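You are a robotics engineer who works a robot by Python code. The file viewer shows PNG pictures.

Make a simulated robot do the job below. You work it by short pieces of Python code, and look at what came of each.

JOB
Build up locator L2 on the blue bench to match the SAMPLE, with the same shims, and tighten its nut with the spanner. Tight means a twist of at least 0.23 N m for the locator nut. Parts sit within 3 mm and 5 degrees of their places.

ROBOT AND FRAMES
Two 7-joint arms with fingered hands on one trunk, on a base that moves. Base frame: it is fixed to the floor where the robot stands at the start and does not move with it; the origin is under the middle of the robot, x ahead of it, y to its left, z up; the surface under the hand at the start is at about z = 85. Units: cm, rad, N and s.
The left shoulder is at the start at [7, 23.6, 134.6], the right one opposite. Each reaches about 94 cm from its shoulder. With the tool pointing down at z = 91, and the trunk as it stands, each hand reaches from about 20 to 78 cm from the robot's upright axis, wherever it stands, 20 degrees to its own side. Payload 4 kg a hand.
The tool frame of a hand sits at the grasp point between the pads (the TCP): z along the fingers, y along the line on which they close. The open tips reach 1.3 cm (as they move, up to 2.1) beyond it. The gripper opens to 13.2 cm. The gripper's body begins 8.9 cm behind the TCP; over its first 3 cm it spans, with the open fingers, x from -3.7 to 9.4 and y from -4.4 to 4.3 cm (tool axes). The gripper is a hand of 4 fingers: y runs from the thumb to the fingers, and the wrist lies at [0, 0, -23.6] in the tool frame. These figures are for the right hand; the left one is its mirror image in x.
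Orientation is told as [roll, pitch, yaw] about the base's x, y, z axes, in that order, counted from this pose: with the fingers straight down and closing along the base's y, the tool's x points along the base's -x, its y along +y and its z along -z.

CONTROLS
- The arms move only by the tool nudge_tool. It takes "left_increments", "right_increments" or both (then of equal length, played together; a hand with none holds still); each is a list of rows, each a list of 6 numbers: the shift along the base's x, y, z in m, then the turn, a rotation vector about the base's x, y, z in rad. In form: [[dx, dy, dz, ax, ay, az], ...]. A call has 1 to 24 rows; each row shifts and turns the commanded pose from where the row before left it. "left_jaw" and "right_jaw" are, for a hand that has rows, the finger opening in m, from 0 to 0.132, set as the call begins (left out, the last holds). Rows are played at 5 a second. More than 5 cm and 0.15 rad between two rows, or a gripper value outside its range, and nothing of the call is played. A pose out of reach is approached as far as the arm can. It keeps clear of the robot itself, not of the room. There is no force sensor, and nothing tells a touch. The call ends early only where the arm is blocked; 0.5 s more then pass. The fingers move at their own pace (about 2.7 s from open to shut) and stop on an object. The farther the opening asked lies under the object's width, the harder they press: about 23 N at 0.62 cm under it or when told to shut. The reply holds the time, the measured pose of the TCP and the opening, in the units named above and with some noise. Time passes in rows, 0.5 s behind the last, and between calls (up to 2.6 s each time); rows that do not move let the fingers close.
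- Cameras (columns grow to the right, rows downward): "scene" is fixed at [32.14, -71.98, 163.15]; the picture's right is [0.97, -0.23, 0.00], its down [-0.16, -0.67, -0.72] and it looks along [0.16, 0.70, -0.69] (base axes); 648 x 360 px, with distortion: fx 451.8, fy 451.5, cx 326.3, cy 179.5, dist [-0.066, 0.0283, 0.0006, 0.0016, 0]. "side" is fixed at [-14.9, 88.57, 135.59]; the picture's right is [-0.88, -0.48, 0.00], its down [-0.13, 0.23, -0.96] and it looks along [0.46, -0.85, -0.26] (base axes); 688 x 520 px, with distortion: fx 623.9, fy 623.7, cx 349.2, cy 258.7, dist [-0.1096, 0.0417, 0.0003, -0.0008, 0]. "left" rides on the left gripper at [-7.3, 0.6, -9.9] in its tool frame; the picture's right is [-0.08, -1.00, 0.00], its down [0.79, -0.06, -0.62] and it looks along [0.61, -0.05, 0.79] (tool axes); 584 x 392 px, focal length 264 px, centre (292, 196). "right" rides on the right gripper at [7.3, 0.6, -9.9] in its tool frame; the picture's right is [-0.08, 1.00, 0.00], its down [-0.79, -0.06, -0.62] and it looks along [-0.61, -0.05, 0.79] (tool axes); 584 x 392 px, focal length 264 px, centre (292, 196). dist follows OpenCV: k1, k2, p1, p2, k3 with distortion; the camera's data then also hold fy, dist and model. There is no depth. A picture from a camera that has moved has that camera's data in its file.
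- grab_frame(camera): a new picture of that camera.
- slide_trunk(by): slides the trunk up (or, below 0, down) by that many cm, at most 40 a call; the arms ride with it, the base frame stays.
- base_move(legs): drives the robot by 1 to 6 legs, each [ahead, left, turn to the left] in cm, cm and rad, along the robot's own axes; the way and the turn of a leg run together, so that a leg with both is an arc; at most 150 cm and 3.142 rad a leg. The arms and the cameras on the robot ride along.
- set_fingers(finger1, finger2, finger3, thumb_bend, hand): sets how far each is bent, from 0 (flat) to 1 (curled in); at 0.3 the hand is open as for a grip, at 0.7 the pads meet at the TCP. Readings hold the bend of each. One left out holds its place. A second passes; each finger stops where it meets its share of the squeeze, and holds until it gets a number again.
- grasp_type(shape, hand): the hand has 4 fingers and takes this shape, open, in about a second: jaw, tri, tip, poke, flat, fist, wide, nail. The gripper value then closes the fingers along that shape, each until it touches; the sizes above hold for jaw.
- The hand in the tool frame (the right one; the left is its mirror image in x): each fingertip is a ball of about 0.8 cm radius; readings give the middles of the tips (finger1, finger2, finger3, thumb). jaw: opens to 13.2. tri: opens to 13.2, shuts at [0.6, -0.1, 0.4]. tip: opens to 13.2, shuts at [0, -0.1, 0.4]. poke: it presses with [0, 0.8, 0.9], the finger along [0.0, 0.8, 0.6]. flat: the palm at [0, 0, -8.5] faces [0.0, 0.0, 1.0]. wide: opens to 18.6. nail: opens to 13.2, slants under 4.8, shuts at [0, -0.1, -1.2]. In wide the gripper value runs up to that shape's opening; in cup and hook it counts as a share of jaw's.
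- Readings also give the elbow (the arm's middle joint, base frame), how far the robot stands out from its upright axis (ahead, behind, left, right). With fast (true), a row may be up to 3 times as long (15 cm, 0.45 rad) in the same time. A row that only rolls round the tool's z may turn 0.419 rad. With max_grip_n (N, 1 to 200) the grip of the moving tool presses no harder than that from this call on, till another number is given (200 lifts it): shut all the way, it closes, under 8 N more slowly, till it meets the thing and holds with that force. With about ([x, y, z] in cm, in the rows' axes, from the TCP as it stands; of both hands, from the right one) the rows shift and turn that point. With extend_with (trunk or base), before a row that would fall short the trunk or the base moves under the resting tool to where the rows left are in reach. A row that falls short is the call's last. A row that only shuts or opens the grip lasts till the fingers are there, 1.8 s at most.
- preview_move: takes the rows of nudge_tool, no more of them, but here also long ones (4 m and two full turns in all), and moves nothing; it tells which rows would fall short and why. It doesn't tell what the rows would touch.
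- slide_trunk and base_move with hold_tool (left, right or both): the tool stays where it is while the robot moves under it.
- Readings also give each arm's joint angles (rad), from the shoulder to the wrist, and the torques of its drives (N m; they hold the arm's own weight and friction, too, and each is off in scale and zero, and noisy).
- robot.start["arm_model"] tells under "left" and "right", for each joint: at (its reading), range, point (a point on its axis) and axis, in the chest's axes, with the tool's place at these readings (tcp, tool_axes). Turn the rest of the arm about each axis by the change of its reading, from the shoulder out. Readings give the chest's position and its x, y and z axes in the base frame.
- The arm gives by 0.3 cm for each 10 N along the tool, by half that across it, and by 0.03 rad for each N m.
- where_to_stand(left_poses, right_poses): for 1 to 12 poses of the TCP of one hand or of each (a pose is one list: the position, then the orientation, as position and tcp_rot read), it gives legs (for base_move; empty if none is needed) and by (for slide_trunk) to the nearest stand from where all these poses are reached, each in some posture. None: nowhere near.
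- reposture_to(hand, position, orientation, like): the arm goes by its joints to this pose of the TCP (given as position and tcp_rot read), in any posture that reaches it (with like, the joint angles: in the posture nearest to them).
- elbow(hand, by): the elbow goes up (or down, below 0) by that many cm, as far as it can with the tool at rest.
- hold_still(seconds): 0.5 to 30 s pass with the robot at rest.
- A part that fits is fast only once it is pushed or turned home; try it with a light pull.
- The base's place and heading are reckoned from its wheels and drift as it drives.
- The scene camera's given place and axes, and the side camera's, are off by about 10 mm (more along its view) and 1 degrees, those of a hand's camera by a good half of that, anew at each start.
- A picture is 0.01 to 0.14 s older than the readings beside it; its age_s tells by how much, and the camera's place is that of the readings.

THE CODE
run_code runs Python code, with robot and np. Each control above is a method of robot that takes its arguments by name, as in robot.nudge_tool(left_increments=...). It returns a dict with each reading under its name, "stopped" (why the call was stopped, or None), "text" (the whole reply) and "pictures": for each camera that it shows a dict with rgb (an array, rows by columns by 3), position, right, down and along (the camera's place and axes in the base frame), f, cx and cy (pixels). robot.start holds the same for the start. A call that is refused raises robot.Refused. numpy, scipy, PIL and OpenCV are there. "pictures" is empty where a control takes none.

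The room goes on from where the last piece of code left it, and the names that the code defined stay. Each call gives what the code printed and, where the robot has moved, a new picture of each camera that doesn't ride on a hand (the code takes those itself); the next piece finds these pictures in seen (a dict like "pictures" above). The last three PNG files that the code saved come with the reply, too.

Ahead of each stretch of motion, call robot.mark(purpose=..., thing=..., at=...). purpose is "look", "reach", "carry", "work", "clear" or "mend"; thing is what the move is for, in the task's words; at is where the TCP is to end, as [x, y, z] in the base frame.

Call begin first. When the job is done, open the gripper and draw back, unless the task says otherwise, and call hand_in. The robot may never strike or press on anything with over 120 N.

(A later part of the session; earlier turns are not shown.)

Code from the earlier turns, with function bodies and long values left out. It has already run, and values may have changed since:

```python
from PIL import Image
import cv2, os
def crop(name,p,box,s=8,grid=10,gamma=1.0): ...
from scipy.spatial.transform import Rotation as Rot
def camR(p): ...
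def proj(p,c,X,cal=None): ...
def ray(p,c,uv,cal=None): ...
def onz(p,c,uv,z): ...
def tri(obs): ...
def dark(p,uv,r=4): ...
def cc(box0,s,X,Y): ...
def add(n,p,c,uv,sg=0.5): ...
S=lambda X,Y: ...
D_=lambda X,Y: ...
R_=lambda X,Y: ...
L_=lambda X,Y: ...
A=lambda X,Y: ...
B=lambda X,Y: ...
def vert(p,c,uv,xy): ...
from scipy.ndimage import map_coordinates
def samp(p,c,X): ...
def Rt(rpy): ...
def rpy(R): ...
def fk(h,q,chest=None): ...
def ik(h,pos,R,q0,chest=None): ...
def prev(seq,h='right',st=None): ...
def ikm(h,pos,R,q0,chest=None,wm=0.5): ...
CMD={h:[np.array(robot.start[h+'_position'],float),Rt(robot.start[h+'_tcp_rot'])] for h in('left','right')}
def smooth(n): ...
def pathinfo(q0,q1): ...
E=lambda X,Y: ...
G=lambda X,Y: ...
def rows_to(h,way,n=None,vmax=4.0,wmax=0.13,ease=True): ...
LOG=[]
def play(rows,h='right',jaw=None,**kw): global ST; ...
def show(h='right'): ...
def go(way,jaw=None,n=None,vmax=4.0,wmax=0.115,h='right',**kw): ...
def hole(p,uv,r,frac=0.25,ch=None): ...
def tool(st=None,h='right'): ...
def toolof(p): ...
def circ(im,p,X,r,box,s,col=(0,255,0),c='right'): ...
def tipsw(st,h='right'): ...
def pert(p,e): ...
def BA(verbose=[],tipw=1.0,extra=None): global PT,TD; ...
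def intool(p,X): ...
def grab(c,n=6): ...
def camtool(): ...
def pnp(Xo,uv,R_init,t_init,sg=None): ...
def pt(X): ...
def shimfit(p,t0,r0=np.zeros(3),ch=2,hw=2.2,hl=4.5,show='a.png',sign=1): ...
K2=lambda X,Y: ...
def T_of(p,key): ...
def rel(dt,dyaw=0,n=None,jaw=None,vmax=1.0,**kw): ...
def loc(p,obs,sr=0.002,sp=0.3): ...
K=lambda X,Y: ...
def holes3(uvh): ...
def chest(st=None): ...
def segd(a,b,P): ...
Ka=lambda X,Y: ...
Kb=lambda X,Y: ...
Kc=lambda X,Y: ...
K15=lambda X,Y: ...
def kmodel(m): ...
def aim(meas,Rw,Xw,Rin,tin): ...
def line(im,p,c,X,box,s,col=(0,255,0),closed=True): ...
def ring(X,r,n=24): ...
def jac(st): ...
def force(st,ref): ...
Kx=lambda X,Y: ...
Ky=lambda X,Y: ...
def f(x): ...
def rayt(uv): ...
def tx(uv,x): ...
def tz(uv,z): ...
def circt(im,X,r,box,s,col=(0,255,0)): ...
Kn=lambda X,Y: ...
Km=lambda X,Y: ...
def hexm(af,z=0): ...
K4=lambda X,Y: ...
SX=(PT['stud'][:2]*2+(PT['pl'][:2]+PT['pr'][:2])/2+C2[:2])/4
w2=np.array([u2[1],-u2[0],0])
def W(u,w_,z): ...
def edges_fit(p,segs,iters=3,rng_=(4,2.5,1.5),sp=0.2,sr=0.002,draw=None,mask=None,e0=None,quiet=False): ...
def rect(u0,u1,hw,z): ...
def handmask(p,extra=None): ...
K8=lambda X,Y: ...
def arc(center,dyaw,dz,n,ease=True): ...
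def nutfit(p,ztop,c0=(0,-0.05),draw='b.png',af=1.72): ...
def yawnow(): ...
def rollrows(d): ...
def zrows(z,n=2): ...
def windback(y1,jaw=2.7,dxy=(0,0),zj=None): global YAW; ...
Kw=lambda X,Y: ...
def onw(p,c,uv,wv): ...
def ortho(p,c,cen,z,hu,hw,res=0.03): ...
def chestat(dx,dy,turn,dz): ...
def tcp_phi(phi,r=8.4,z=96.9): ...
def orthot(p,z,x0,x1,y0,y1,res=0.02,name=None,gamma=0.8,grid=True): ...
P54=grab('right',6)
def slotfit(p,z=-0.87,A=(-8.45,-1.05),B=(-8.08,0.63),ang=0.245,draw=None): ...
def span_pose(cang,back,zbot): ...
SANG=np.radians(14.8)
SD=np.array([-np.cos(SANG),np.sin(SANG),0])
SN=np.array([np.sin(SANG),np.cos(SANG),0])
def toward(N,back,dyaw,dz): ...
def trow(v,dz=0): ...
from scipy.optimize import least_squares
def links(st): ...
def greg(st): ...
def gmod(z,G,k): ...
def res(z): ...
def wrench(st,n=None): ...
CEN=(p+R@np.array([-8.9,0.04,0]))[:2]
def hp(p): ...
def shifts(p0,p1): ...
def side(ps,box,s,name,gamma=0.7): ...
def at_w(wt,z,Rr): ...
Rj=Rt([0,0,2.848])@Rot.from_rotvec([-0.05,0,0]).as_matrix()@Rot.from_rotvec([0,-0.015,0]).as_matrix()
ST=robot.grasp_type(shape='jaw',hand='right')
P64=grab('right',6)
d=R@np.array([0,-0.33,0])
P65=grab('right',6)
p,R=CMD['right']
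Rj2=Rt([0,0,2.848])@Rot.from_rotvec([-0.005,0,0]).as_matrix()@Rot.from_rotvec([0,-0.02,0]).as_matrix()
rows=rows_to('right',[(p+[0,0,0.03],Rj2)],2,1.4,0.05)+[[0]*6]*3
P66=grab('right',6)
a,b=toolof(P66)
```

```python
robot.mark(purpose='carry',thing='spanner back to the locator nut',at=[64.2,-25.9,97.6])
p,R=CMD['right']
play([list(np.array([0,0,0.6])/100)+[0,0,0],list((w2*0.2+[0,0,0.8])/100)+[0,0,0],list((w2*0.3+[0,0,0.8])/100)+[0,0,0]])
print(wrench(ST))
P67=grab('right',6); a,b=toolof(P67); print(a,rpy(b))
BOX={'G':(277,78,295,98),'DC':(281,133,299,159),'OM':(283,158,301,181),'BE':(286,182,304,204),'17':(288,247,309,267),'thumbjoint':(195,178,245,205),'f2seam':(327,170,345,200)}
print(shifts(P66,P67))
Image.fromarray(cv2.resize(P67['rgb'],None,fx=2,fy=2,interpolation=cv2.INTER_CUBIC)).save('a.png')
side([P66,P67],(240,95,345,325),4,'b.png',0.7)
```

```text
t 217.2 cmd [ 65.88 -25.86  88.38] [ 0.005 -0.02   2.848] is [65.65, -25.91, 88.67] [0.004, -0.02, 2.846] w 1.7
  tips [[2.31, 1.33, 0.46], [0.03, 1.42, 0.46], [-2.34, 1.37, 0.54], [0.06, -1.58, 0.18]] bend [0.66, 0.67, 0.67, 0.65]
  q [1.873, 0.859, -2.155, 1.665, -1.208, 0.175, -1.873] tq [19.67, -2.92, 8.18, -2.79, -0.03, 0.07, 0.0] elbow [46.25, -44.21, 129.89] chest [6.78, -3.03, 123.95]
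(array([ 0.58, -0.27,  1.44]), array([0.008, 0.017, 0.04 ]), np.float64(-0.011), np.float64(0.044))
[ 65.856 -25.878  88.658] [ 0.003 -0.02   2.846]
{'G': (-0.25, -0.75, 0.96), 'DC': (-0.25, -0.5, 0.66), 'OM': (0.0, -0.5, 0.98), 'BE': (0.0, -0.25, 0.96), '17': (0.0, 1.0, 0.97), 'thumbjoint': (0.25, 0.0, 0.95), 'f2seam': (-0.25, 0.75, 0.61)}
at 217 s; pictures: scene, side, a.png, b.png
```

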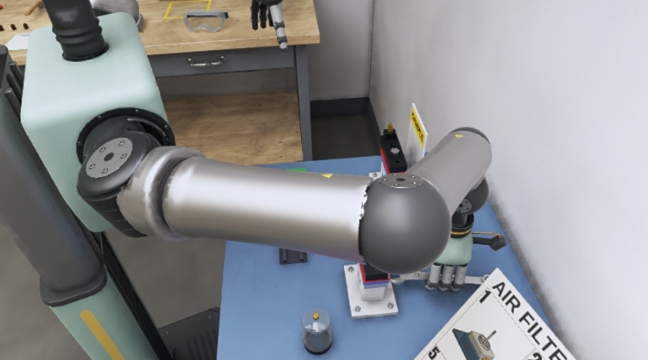

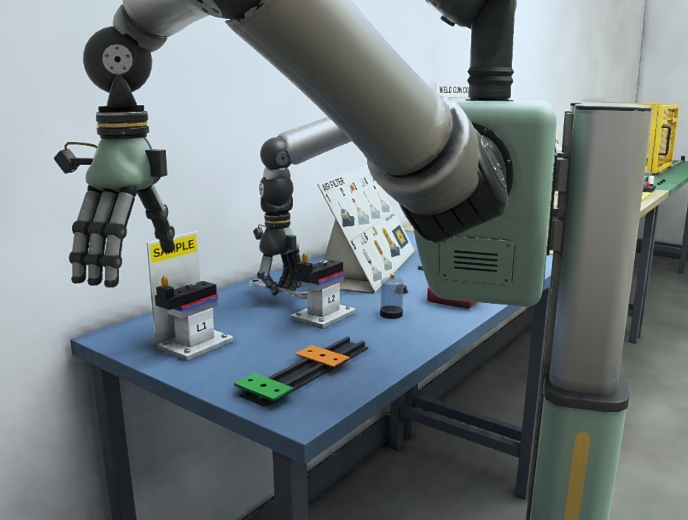

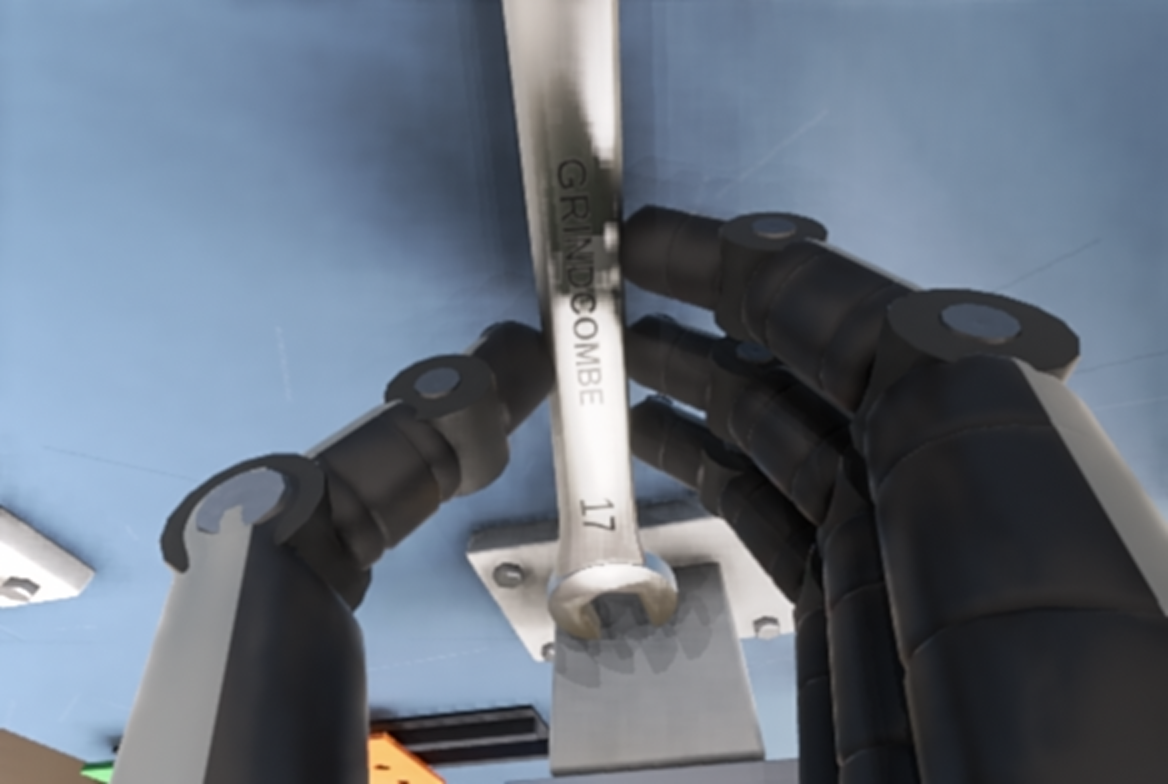

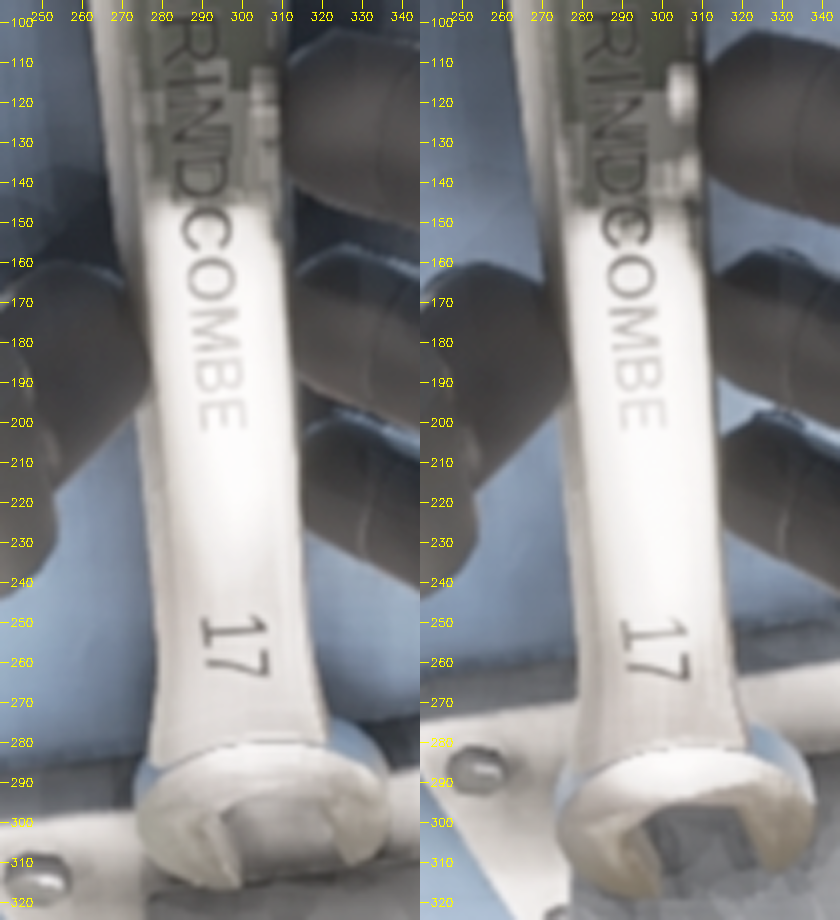

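```python
def spanview(p,Rs,ts,x0=4.5,x1=-11.5,y0=-2.6,y1=2.6,res=0.02):
    """view on the spanner's top, in the spanner's own frame (= tool frame of P54, z from the head's top)"""
    xs=np.arange(x0,x1,-res); ys=np.arange(y0,y1,res)
    X=np.stack(np.broadcast_arrays(xs[:,None],ys[None,:],np.where(xs>-6.6,0.06,0.0)[:,None]),-1).reshape(-1,3); uv=pt(X@Rs.T+ts)
    im=np.stack([map_coordinates(p['rgb'][...,k].astype(float),[uv[:,1],uv[:,0]],order=3) for k in range(3)],1).reshape(len(xs),len(ys),3)
    return np.clip(im,0,255).astype(np.uint8)
V0=spanview(P54,np.eye(3),np.array([0,0,-0.87]))
def poseof(z): return Rot.from_euler('xyz',z[:3]).as_matrix(),z[3:6]
z0=np.array([0,-0.0506,0,0.05,0.4,0.11])
V1=spanview(P67,*poseof(z0))
im=np.hstack([V0,V1]).copy()
for yy in range(25,800,50): cv2.line(im,(0,yy),(520,yy),(255,255,0),1)
Image.fromarray(cv2.resize(im,None,fx=1.4,fy=1.4,interpolation=cv2.INTER_CUBIC)).save('a.png')
side([P54,P67],(262,272,345,332),8,'b.png',1.0)
```

```text
at 217 s; pictures: a.png, b.png
```

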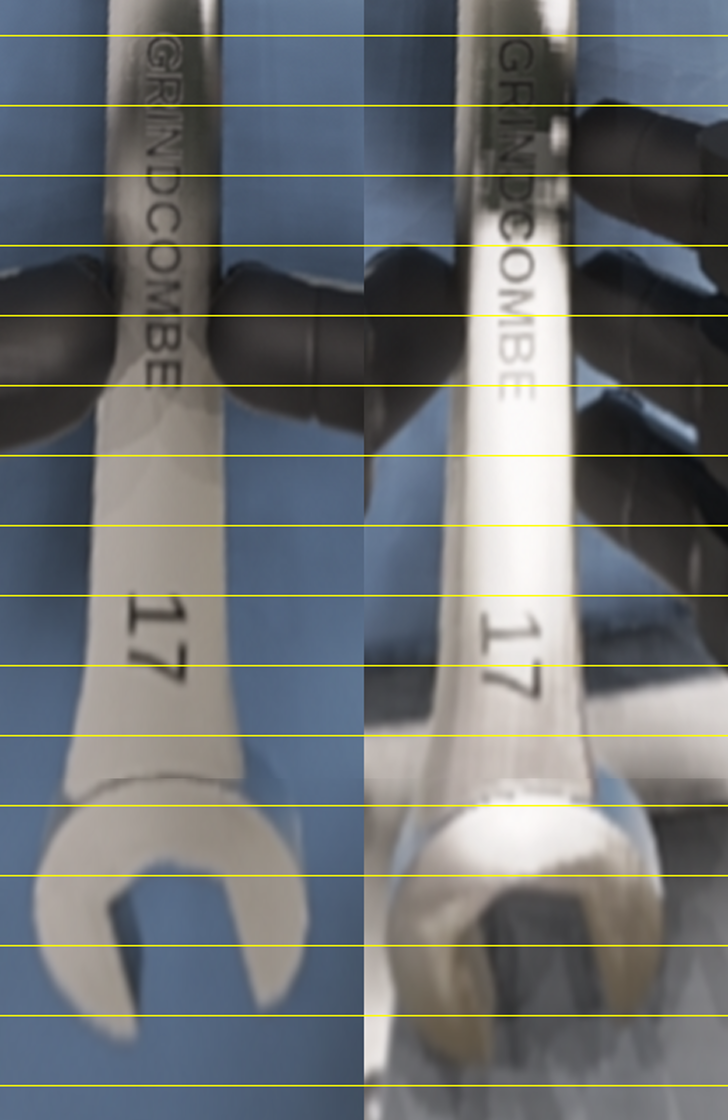

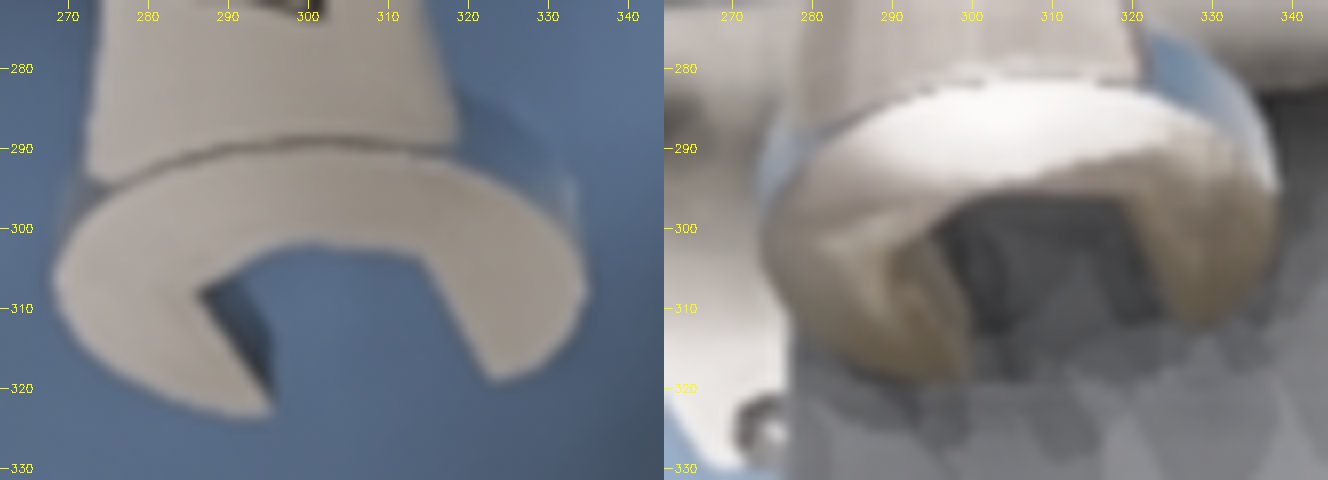

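```python
def hp2(V):
    g=np.log(V.astype(np.float32).mean(2)+8); return np.clip(cv2.GaussianBlur(g,(0,0),1.0)-cv2.GaussianBlur(g,(0,0),5),-0.1,0.1)
TXT=[(4.05,3.25),(1.85,0.45),(1.1,-0.3),(0.4,-1.15),(-3.85,-5.4)]
def textobs(p,z):
    Rs,ts=poseof(z); h0,h1=hp2(V0),hp2(spanview(p,Rs,ts)); obs=[]
    for xa,xb in TXT:
        r0,r1=int((4.5-xa)/0.02),int((4.5-xb)/0.02); c0,c1=(int((2.6-0.62)/0.02),int((2.6+0.1)/0.02)) if xa>0 else (int((2.6-0.9)/0.02),int((2.6+0.2)/0.02))
        m=20; r=cv2.matchTemplate(h1[r0-m:r1+m,c0-m:c1+m],h0[r0:r1,c0:c1],cv2.TM_CCOEFF_NORMED); _,mv,_,l=cv2.minMaxLoc(r)
        X=np.array([4.5-(r0+r1)/2*0.02,-2.6+(c0+c1)/2*0.02,0.06]); Xs=X+[-(l[1]-m)*0.02,(l[0]-m)*0.02,0]
        if mv>0.5: obs.append((X,pt(Rs@Xs+ts)[0],0.25))
    return obs
def m54(uv): return np.ravel(tz(uv,-0.87))+[0,0,0.87]
MP={k:m54(v) for k,v in dict(tipL=(295.5,323),tipR=(323,318.8),B=(314.5,304),A=(286.3,308),hl=(268.3,307),hr=(335,308)).items()}; print(MP)
def spanfit(p,picks,z0):
    z=np.array(z0)
    for it in range(2):
        obs=textobs(p,z)+[(MP[k],np.array(v),0.5) for k,v in picks.items()]
        def r(z):
            Rs,ts=poseof(z); return np.concatenate([(pt(Rs@X+ts)[0]-uv)/s for X,uv,s in obs])
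        s=least_squares(r,z); z=s.x
    print('n',len(obs),'rms',np.sqrt(np.mean(s.fun**2)).round(2),'z',z.round(3),'sd',np.sqrt(np.diag(np.linalg.inv(s.jac.T@s.jac))).round(3)); return z
ZS1=spanfit(P67,dict(tipL=(299.5,318.5),tipR=(327.5,312.3),B=(319,297),hl=(274,301.5),hr=(338.5,299)),z0)
Rs,ts=poseof(ZS1); print('head centre in tool',Rs@np.array([-8.8,-0.09,0])+ts)
V1=spanview(P67,Rs,ts)
im=np.hstack([V0,V1]).copy()
for yy in range(25,800,50): cv2.line(im,(0,yy),(520,yy),(255,255,0),1)
Image.fromarray(cv2.resize(im,None,fx=1.4,fy=1.4,interpolation=cv2.INTER_CUBIC)).save('a.png')
```

```text
{'tipL': array([-10.252,  -0.648,   0.   ]), 'tipR': array([-9.853,  1.089,  0.   ]), 'B': array([-8.095,  0.603,  0.   ]), 'A': array([-8.409, -1.069,  0.   ]), 'hl': array([-8.217, -2.115,  0.   ]), 'hr': array([-8.629,  1.8  ,  0.   ])}
n 10 rms 0.81 z [ 0.06  -0.043 -0.003  0.081  0.266 -0.145] sd [0.011 0.003 0.001 0.018 0.004 0.032]
head centre in tool [-8.711  0.199 -0.529]
at 217 s; pictures: a.png
```

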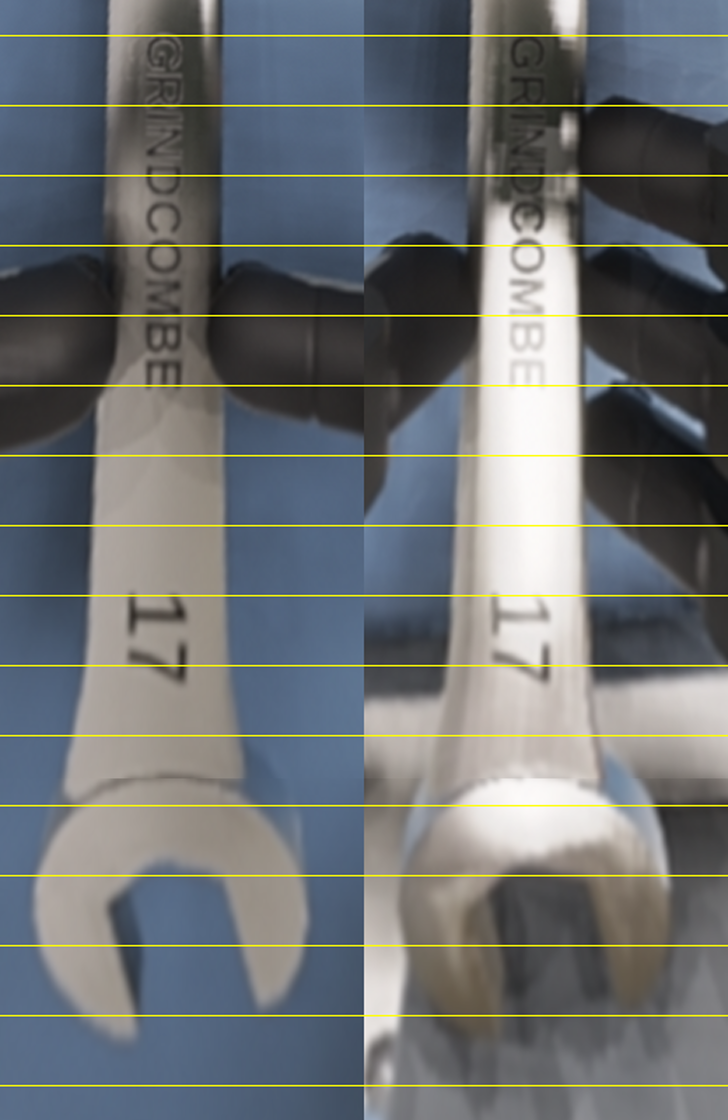

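```python
RS_,TS_=poseof(ZS1); SC0=np.array([-8.8,-0.09,0])
NUT1=-0.008
def tool_for(cang,back,ztop,cen=CEN):
    Rv=Rt([0,0,cang-SANG]); tv=np.r_[cen,ztop]-Rv@(SC0+SD*back); Rr=Rv@RS_.T
    return tv-Rr@TS_,Rr
p,R=CMD['right']
qa,Ra=tool_for(np.pi+NUT1,5.0,98.1); qb,Rb=tool_for(np.pi+NUT1,2.9,98.0)
print(p,qa,qb,rpy(Rb))
rows=rows_to('right',[(qa,Ra),(qb,Rb)],None,1.6,0.05); print(np.round(np.array(rows)*[100,100,100,1,1,1],2))
# where the jaw's tips pass
pp,RR=p.copy(),R.copy()
for r in rows:
    pp=pp+np.array(r[:3])*100; RR=Rot.from_rotvec(r[3:]).as_matrix()@RR; X=pp+RR@(RS_@(MP['tipL']+[0,0,0.66])+TS_)-np.r_[CEN,0]; print(round(X@w2,2),round(X[2],2),end=' | ')
print(robot.preview_move(right_increments=[[float(v) for v in r] for r in rows])['text'])
```

```text
[ 65.876 -25.856  88.38 ] [ 65.956 -25.494  97.936] [ 63.856 -25.478  97.836] [0.06  0.043 2.875]
[[ 0.01  0.03  0.89 -0.01 -0.    0.  ]
 [ 0.01  0.04  1.   -0.01 -0.    0.  ]
 [ 0.01  0.04  1.17 -0.01 -0.01  0.  ]
 [ 0.01  0.05  1.33 -0.01 -0.01  0.  ]
 [ 0.01  0.05  1.44 -0.01 -0.01  0.  ]
 [ 0.01  0.05  1.44 -0.01 -0.01  0.  ]
 [ 0.01  0.05  1.33 -0.01 -0.01  0.  ]
 [-0.2   0.04  0.95 -0.01 -0.    0.  ]
 [-1.    0.01 -0.05  0.    0.    0.  ]
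 [-0.89  0.01 -0.04  0.    0.    0.  ]]
3.6 89.38 | 3.6 90.31 | 3.59 91.39 | 3.59 92.63 | 3.59 93.97 | 3.59 95.31 | 3.59 96.55 | 3.38 97.43 | 2.39 97.38 | 1.51 97.34 | every row is in reach
right fingertips at the last pose, as now bent (base frame): [[65.7, -27.5, 97.7], [63.4, -26.9, 97.6], [61.2, -26.2, 97.5], [64.2, -23.9, 97.8]]
at 217 s; pictures: scene, side
```

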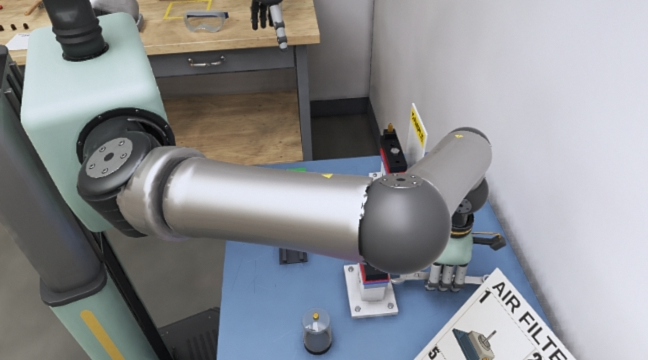

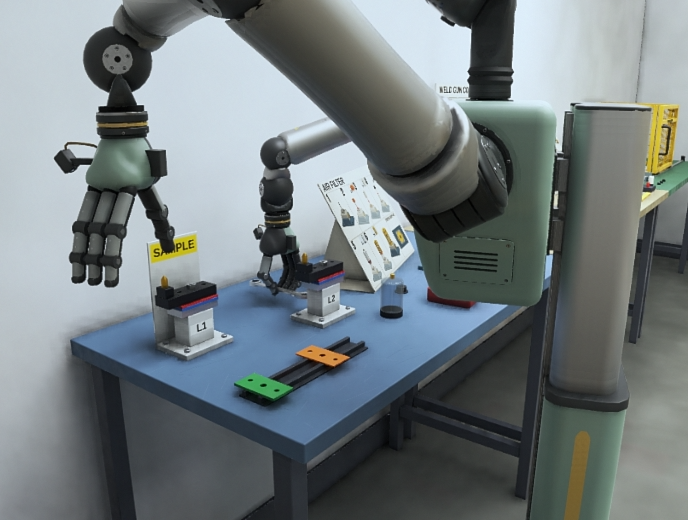

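```python
play(rows)
print(wrench(ST))
P68=grab('right',8); a,b=toolof(P68); print(a,rpy(b))
print(shifts(P67,P68))
def worldview(p,z,ztop,name,x0=-6,x1=-14,y0=-3.5,y1=3.5,res=0.01,gamma=0.8):
    """rectified view on a plane parallel to the spanner's top, ztop above it (spanner frame)"""
    Rs,ts=poseof(z); xs=np.arange(x0,x1,-res); ys=np.arange(y0,y1,res)
    X=np.stack(np.broadcast_arrays(xs[:,None],ys[None,:],-ztop),-1).reshape(-1,3); uv=pt(X@Rs.T+ts)
    im=np.stack([map_coordinates(p['rgb'][...,k].astype(float),[uv[:,1],uv[:,0]],order=3) for k in range(3)],1).reshape(len(xs),len(ys),3)
    im=(255*(np.clip(im,0,255)/255)**gamma).astype(np.uint8).copy()
    for x in range(int(np.ceil(x1)),int(np.floor(x0))+1):
        Y=int(round((x0-x)/res)); cv2.line(im,(0,Y),(10,Y),(255,255,0),1); cv2.putText(im,str(x),(12,Y+4),0,0.4,(255,255,0),1)
    for y in range(int(np.ceil(y0)),int(np.floor(y1))+1):
        X_=int(round((y-y0)/res)); cv2.line(im,(X_,0),(X_,10),(255,255,0),1); cv2.putText(im,str(y),(X_-6,22),0,0.4,(255,255,0),1)
    for sg in (-1,1):
        for s in np.arange(1.8,5,0.3):
            Q=SC0+SD*s+sg*SN*0.86; cv2.circle(im,(int((Q[1]-y0)/res),int((x0-Q[0])/res)),1,(255,0,0),-1)
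    Image.fromarray(im).save(name)
def nutfit2(p,z,ztop,c0):
    Rs,ts=poseof(z); g=cv2.GaussianBlur(p['rgb'].astype(np.float32).mean(2),(0,0),0.6)
    def pts(x,off):
        P=[]
        for k in range(6):
            an=x[2]+np.pi/6+k*np.pi/3; n=np.array([np.cos(an),np.sin(an)]); t=np.array([-n[1],n[0]])
            P.append(x[:2]+n*(x[3]/2+off)+np.linspace(-0.38,0.38,9)[:,None]*t)
        P=np.concatenate(P); return pt(np.c_[P,np.full(len(P),-ztop)]@Rs.T+ts)
    def val(U): return map_coordinates(g,[U[:,1],U[:,0]],order=1)
    def score(x): return -np.sum(np.tanh((val(pts(x,-0.045))-val(pts(x,0.045)))/60))
    best=min(((score(np.array([c0[0]+dx,c0[1]+dy,an,1.69])),dx,dy,an) for dx in np.arange(-0.48,0.49,0.08) for dy in np.arange(-0.32,0.33,0.08) for an in np.arange(-0.52,0.52,0.075)))
    from scipy.optimize import minimize
    x0=np.array([c0[0]+best[1],c0[1]+best[2],best[3],1.69])
    s=minimize(score,x0,method='Nelder-Mead',options=dict(initial_simplex=np.vstack([x0,x0+np.diag([.03,.03,.04,.03])]),xatol=1e-3,fatol=1e-3)); x=s.x
    d=np.r_[x[:2],0]-SC0; print('nut',x.round(3),'back',round(d@SD,2),'side',round(d@SN,3),'angle off',round(-x[2]-SANG,3),'score',round(-s.fun,1)); return x
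hz=(a+b@(RS_@SC0+TS_))[2]; print('head top',hz, 'stud in spanner frame',RS_.T@(b.T@(np.r_[SX,97.8]-a)-TS_))
x=nutfit2(P68,ZS1,97.8-hz,(-11.6,0.65))
worldview(P68,ZS1,97.8-hz,'c.png')
crop('b.png',P68,(255,270,365,350),9,gamma=0.8)
S68=grab('scene',8); crop('a.png',S68,(350,220,430,275),12,gamma=0.8);
```

```text
t 219.5 cmd [ 63.86 -25.48  97.84] [0.06  0.043 2.875] is [63.74, -25.52, 98.17] [0.054, 0.045, 2.877] w 1.7
  tips [[2.31, 1.33, 0.46], [0.03, 1.42, 0.46], [-2.34, 1.37, 0.54], [0.06, -1.58, 0.18]] bend [0.66, 0.67, 0.67, 0.65]
  q [2.117, 0.859, -2.171, 1.831, -1.361, 0.234, -1.784] tq [17.67, -4.35, 7.74, -3.91, 0.03, -0.05, 0.0] elbow [44.32, -44.75, 135.28] chest [6.69, -3.01, 123.93]
(array([-0.83, -0.56, -0.59]), array([0.008, 0.015, 0.039]), np.float64(0.033), np.float64(0.038))
[ 63.878 -25.467  98.066] [0.054 0.044 2.873]
{'G': (0.0, 0.0, 0.79), 'DC': (0.0, 0.0, 0.59), 'OM': (0.0, 0.0, 0.98), 'BE': (0.0, 0.0, 0.98), '17': (0.0, 0.0, 0.97), 'thumbjoint': (0.25, -0.25, 0.92), 'f2seam': (0.0, 0.0, 0.89)}
head top 98.2234422597321 stud in spanner frame [-11.719   0.506   0.419]
nut [-11.627   0.631  -0.237   1.692] back 2.92 side -0.025 angle off -0.021 score 29.4
at 219 s; pictures: scene, side, c.png, b.png, a.png
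```

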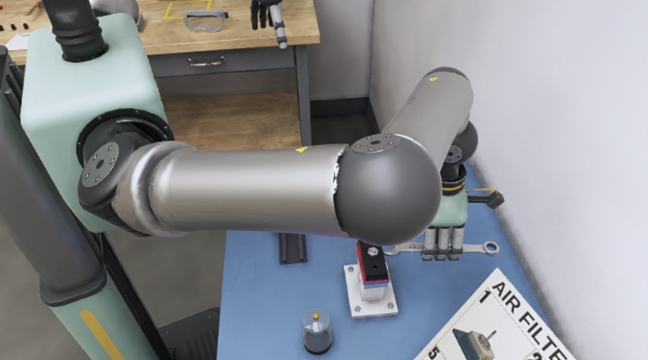

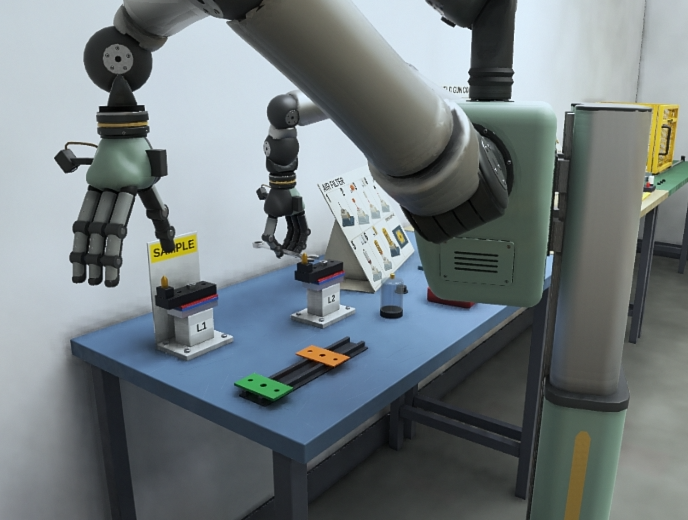

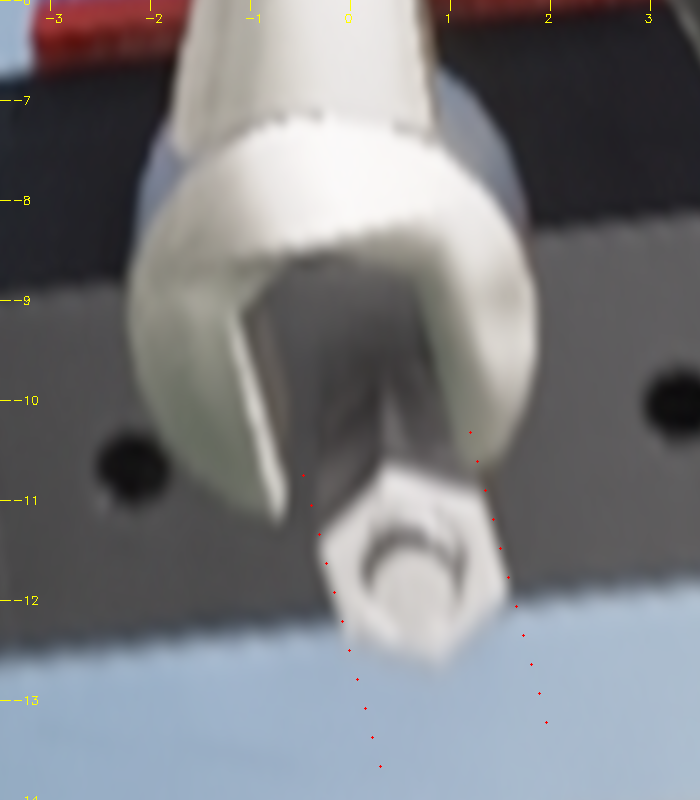

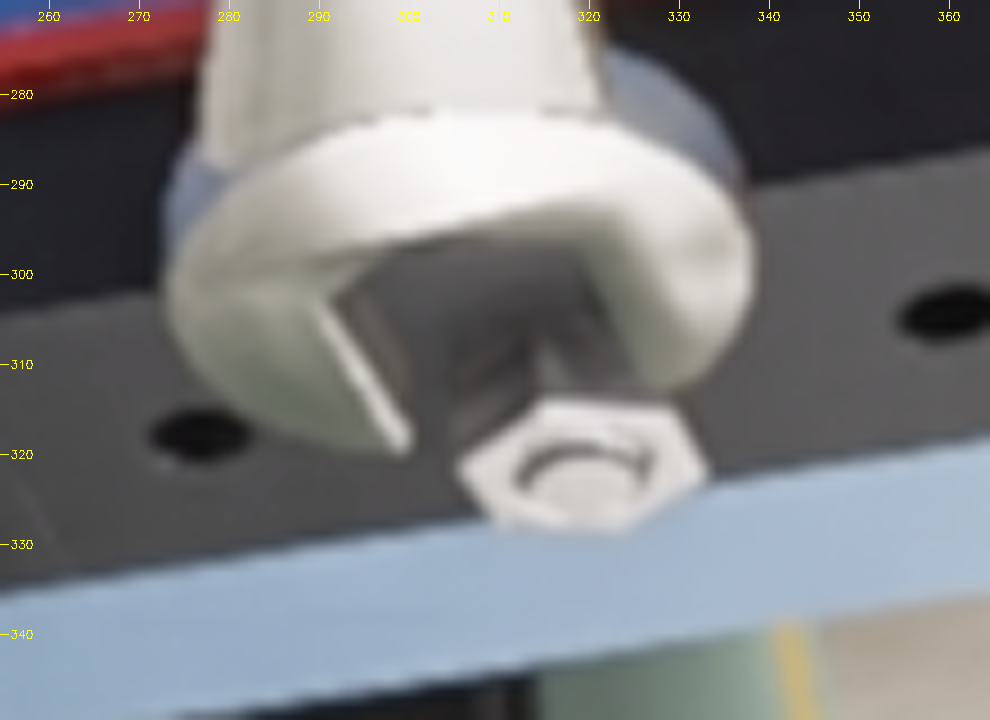

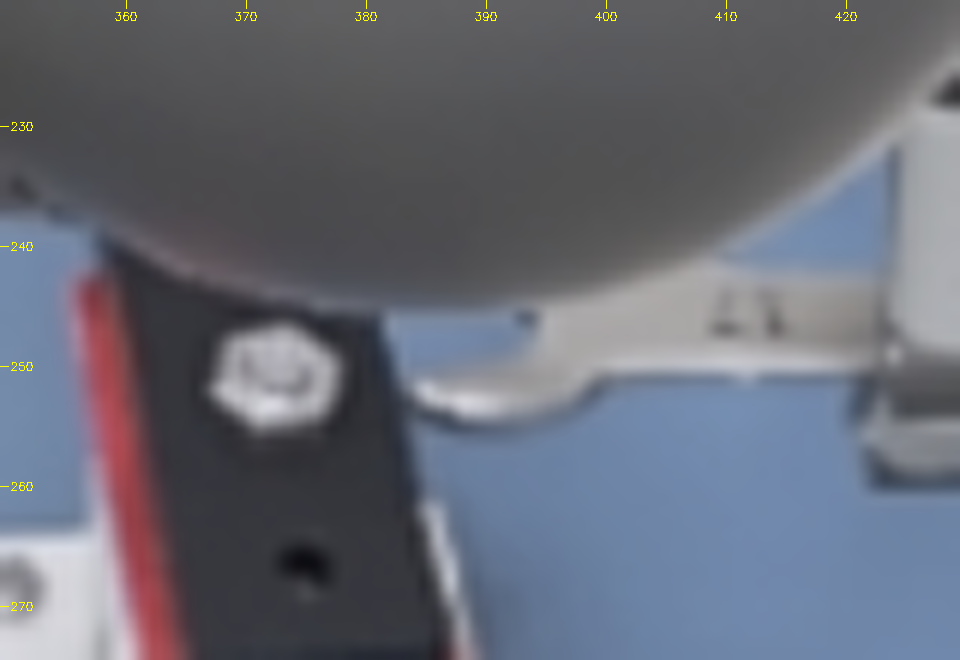

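```python
print(proj(S68,'scene',a+b@(RS_@np.array([-9.95,1.12,0])+TS_)))
def vframe():
    p,R=CMD['right']; return p+R@TS_,R@RS_
def toward2(N,back,dyaw,dz):
    tv,Rv=vframe(); Nw=tv+Rv@np.array([N[0],N[1],0]); R2=Rot.from_rotvec([0,0,dyaw]).as_matrix()@Rv
    t2=Nw-R2@(SC0+SD*back)+[0,0,dz]; Rr=R2@RS_.T
    return t2-Rr@TS_,Rr
q,Rq=toward2(x[:2],2.25,-0.012,-0.42)
robot.mark(purpose='carry',thing='spanner onto the locator nut',at=[float(v) for v in toward2(x[:2],0.1,-0.012,-0.42)[0]])
go([(q,Rq)],n=3)
print(wrench(ST))
P69=grab('right',8); a,b=toolof(P69); print(a,rpy(b))
hz=(a+b@(RS_@SC0+TS_))[2]; print('head top',hz)
x=nutfit2(P69,ZS1,97.8-hz,(-11.0,0.45))
worldview(P69,ZS1,0,'c.png')
crop('b.png',P69,(255,270,365,350),9,gamma=0.8);
```

```text
[382.553 252.036]
t 220.3 cmd [ 63.16 -25.58  97.42] [0.06  0.043 2.863] is [62.99, -25.65, 97.64] [0.056, 0.042, 2.865] w 1.66
  tips [[2.31, 1.33, 0.46], [0.02, 1.39, 0.41], [-2.34, 1.37, 0.54], [0.06, -1.58, 0.18]] bend [0.67, 0.67, 0.67, 0.65]
  q [2.114, 0.874, -2.169, 1.861, -1.36, 0.222, -1.761] tq [17.89, -4.13, 8.2, -3.32, -0.06, -0.11, 0.05] elbow [43.73, -45.25, 135.2] chest [6.74, -3.0, 123.93]
(array([-0.67, -0.75,  0.79]), array([ 0.017, -0.024,  0.008]), np.float64(0.069), np.float64(0.037))
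[ 63.269 -25.55   97.787] [0.055 0.041 2.866]
head top 97.97114815485112
nut [-11.387   0.402  -0.313   1.724] back 2.63 side -0.185 angle off 0.055 score 28.3
at 220 s; pictures: scene, side, c.png, b.png
```

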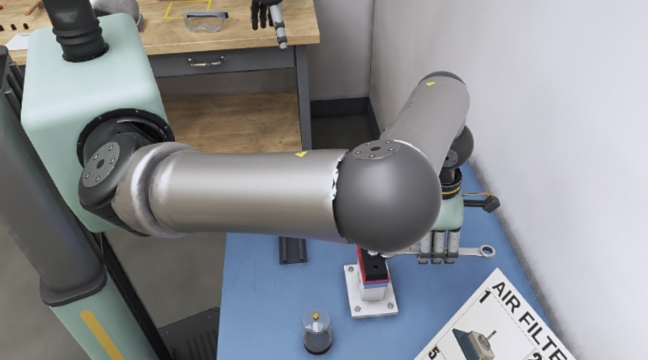

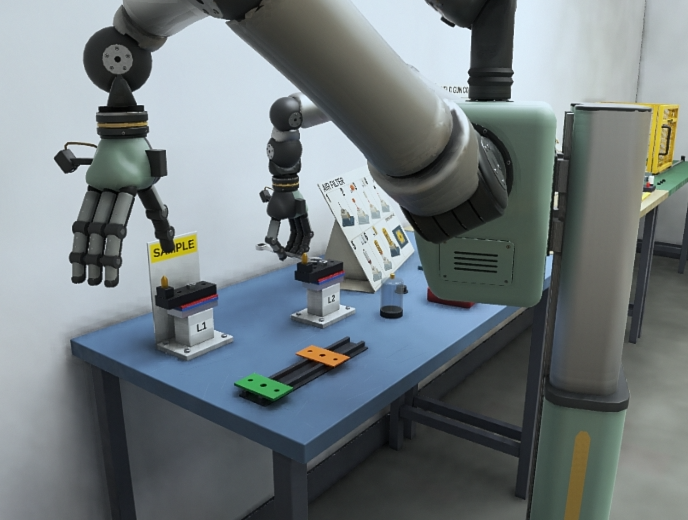

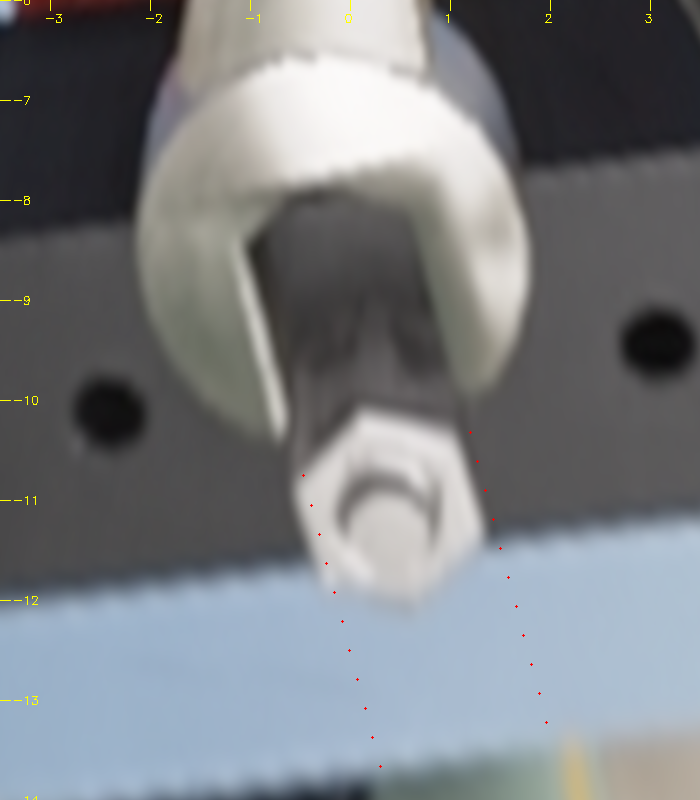

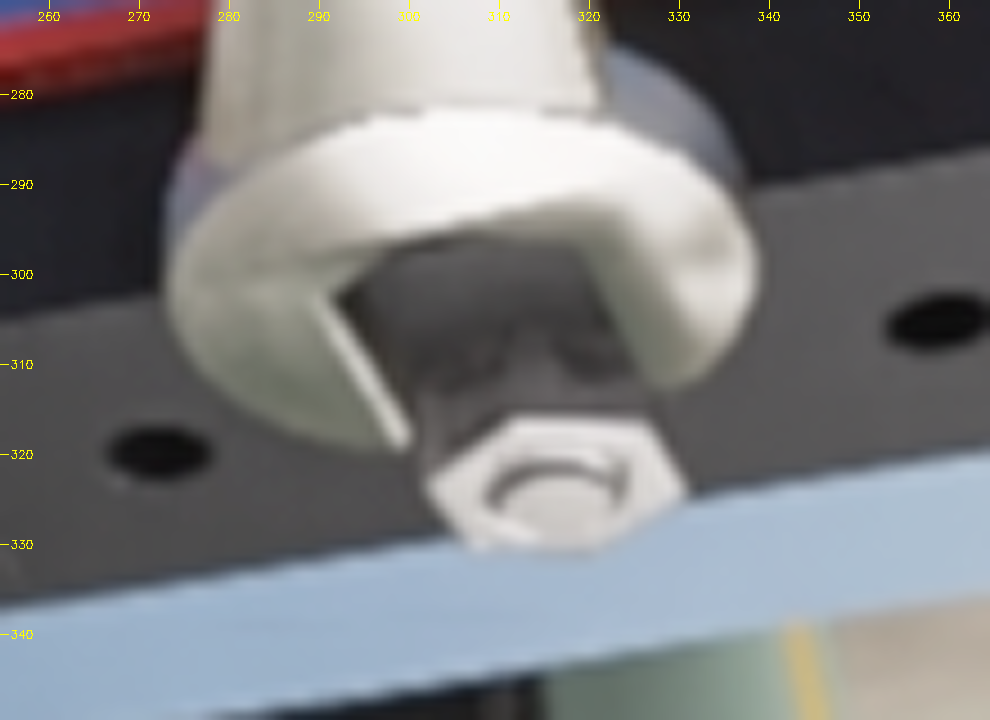

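```python
R=vframe()[1]
play([trow(SD*0.15-SN*0.07,-0.06),trow(SD*0.25),trow(SD*0.3),trow(SD*0.3)])
w_=wrench(ST); print(w_)
P70=grab('right',4); print(shifts(P69,P70)); worldview(P70,ZS1,0,'b.png')
if w_[0][0]<2.0:
    play([trow(SD*0.35),trow(SD*0.35),trow(SD*0.28),trow(SD*0.17)]); print(wrench(ST))
    P71=grab('right',6); print(shifts(P69,P71)); worldview(P71,ZS1,0,'c.png',x0=-5,x1=-12.5)
```

```text
t 221.5 cmd [ 62.16 -25.49  97.36] [0.06  0.043 2.863] is [62.23, -25.45, 97.49] [0.056, 0.042, 2.865] w 1.62
  tips [[2.31, 1.33, 0.46], [0.02, 1.39, 0.41], [-2.34, 1.37, 0.54], [-0.02, -1.62, 0.32]] bend [0.67, 0.67, 0.67, 0.65]
  q [2.115, 0.888, -2.164, 1.899, -1.363, 0.213, -1.737] tq [16.54, -3.91, 8.19, -2.93, 0.03, -0.03, 0.08] elbow [43.99, -45.54, 135.02] chest [6.72, -3.0, 123.93]
(array([-0.29, -0.29, -0.32]), array([ 0.018, -0.033, -0.015]), np.float64(0.045), np.float64(0.035))
{'G': (-0.75, -0.25, 0.62), 'DC': (-0.5, -0.25, 0.85), 'OM': (-0.5, -0.25, 0.98), 'BE': (-0.5, -0.25, 0.96), '17': (-0.25, 0.25, 0.98), 'thumbjoint': (-0.25, -0.25, 0.97), 'f2seam': (-0.5, 0.0, 0.87)}
t 222.8 cmd [ 61.01 -25.46  97.36] [0.06  0.043 2.863] is [61.03, -25.51, 97.47] [0.055, 0.042, 2.866] w 1.62
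  tips [[2.31, 1.33, 0.46], [0.02, 1.39, 0.41], [-2.34, 1.37, 0.54], [-0.02, -1.62, 0.32]] bend [0.67, 0.67, 0.67, 0.65]
  q [2.133, 0.904, -2.18, 1.946, -1.356, 0.206, -1.707] tq [16.19, -3.9, 7.9, -2.91, -0.17, -0.03, 0.06] elbow [43.34, -45.69, 135.14] chest [6.73, -2.97, 124.09]
(array([-0.24, -0.98, -0.16]), array([ 0.013, -0.03 ,  0.   ]), np.float64(0.084), np.float64(0.034))
{'G': (-0.25, -0.5, 0.5), 'DC': (-0.25, -0.25, 0.7), 'OM': (-0.5, -0.25, 0.98), 'BE': (-0.5, -0.25, 0.96), '17': (-1.0, 0.5, 0.98), 'thumbjoint': (-0.25, -0.25, 0.96), 'f2seam': (-0.25, 0.25, 0.92)}
at 223 s; pictures: scene, side, b.png, c.png
```

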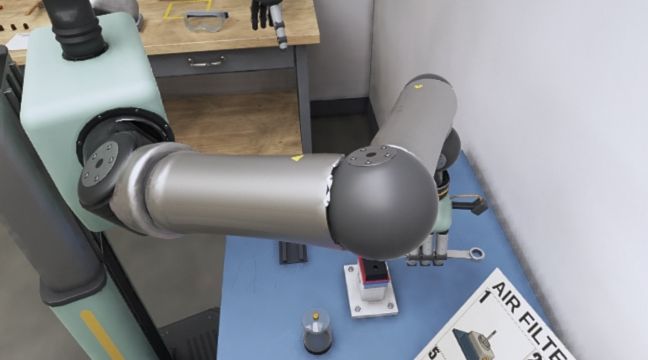

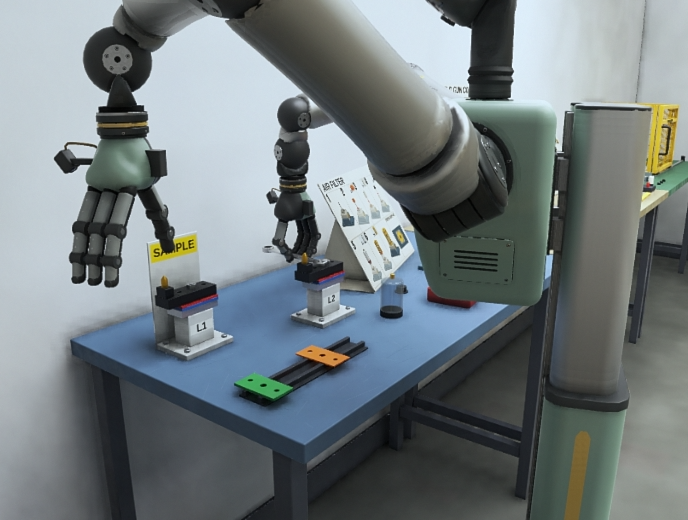

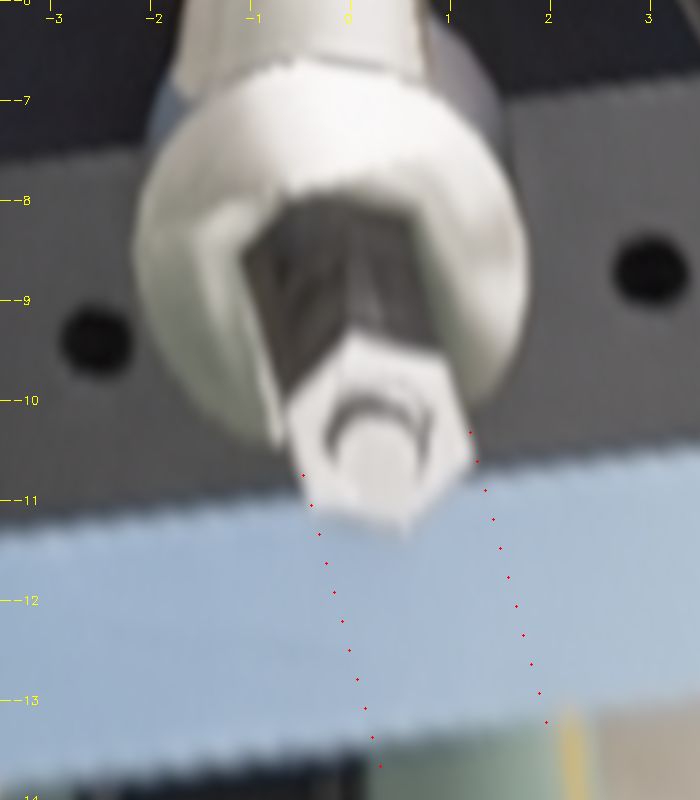

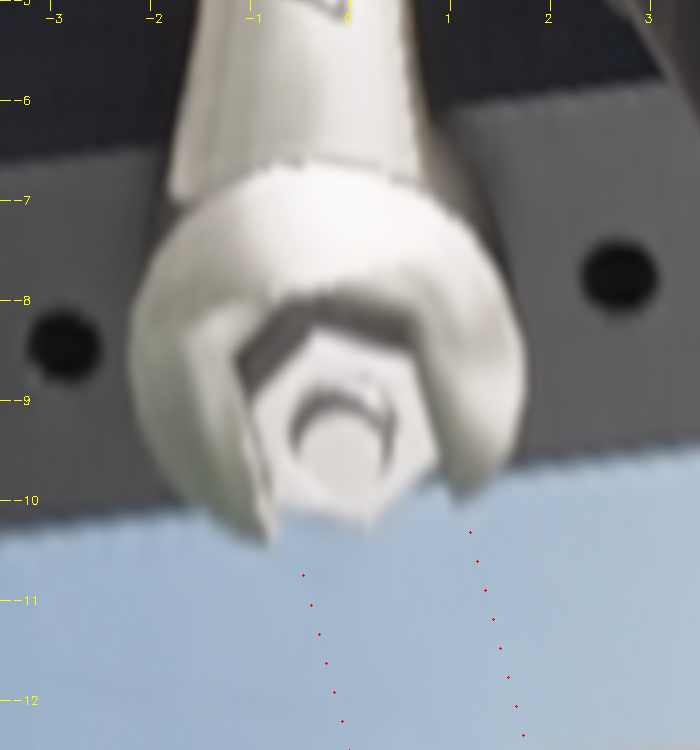

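```python
tv,Rv=vframe(); CEN2=(tv+Rv@np.array([-8.97,-0.06,0]))[:2]; print(CEN2)
robot.mark(purpose='work',thing='locator nut',at=[60.2,-27.6,97.4])
TW=[]; turned=0
def pull(da,n):
    global turned
    play(arc(CEN2,-da,0,n)); turned+=da
    w_=wrench(ST); P=grab('right',4); sh=shifts(P71,P); TW.append((turned,w_[2]))
    print('turned',round(turned,3),w_,{k:sh[k] for k in ('OM','BE','17','thumbjoint')})
    return w_[2],sh,P
tw,sh,P72=pull(0.07,3)
if tw<0.33 and abs(sh['OM'][1])<1.3:
    tw,sh,P72=pull(0.07,3)
worldview(P72,ZS1,0,'c.png',x0=-5,x1=-12.5)
side([P71,P72],(240,95,345,325),4,'b.png',0.7)
```

```text
[ 52.407 -23.208]
t 223.7 cmd [ 60.84 -26.06  97.36] [0.06  0.043 2.793] is [60.9, -25.95, 97.55] [0.057, 0.042, 2.795] w 1.61
  tips [[2.31, 1.33, 0.46], [0.02, 1.39, 0.41], [-2.34, 1.37, 0.54], [-0.02, -1.62, 0.32]] bend [0.67, 0.67, 0.67, 0.65]
  q [2.133, 0.915, -2.176, 1.946, -1.368, 0.208, -1.648] tq [15.56, -4.23, 7.32, -2.82, -0.83, 0.39, 0.07] elbow [43.15, -46.47, 135.08] chest [6.76, -2.97, 124.09]
turned 0.07 (array([ 1.47, -2.9 ,  0.57]), array([ 0.021, -0.005, -0.011]), np.float64(0.257), np.float64(0.034)) {'OM': (-0.25, -0.5, 0.96), 'BE': (0.25, -0.5, 0.95), '17': (1.25, -0.75, 0.97), 'thumbjoint': (0.0, 0.0, 0.98)}
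t 224.5 cmd [ 60.62 -26.64  97.36] [0.06  0.043 2.723] is [60.69, -26.57, 97.48] [0.052, 0.037, 2.726] w 1.6
  tips [[2.31, 1.33, 0.46], [0.02, 1.39, 0.41], [-2.34, 1.37, 0.54], [-0.02, -1.62, 0.32]] bend [0.67, 0.67, 0.67, 0.65]
  q [2.133, 0.935, -2.175, 1.95, -1.377, 0.208, -1.595] tq [15.62, -4.05, 7.52, -2.37, -0.82, 0.27, 0.09] elbow [42.81, -46.93, 134.58] chest [6.76, -2.96, 124.09]
turned 0.14 (array([ 1.15, -2.95,  0.87]), array([ 0.016, -0.036, -0.022]), np.float64(0.269), np.float64(0.034)) {'OM': (-0.5, -0.25, 0.94), 'BE': (0.0, -0.25, 0.95), '17': (1.5, -0.5, 0.95), 'thumbjoint': (0.0, 0.0, 0.94)}
at 225 s; pictures: scene, side, c.png, b.png
```

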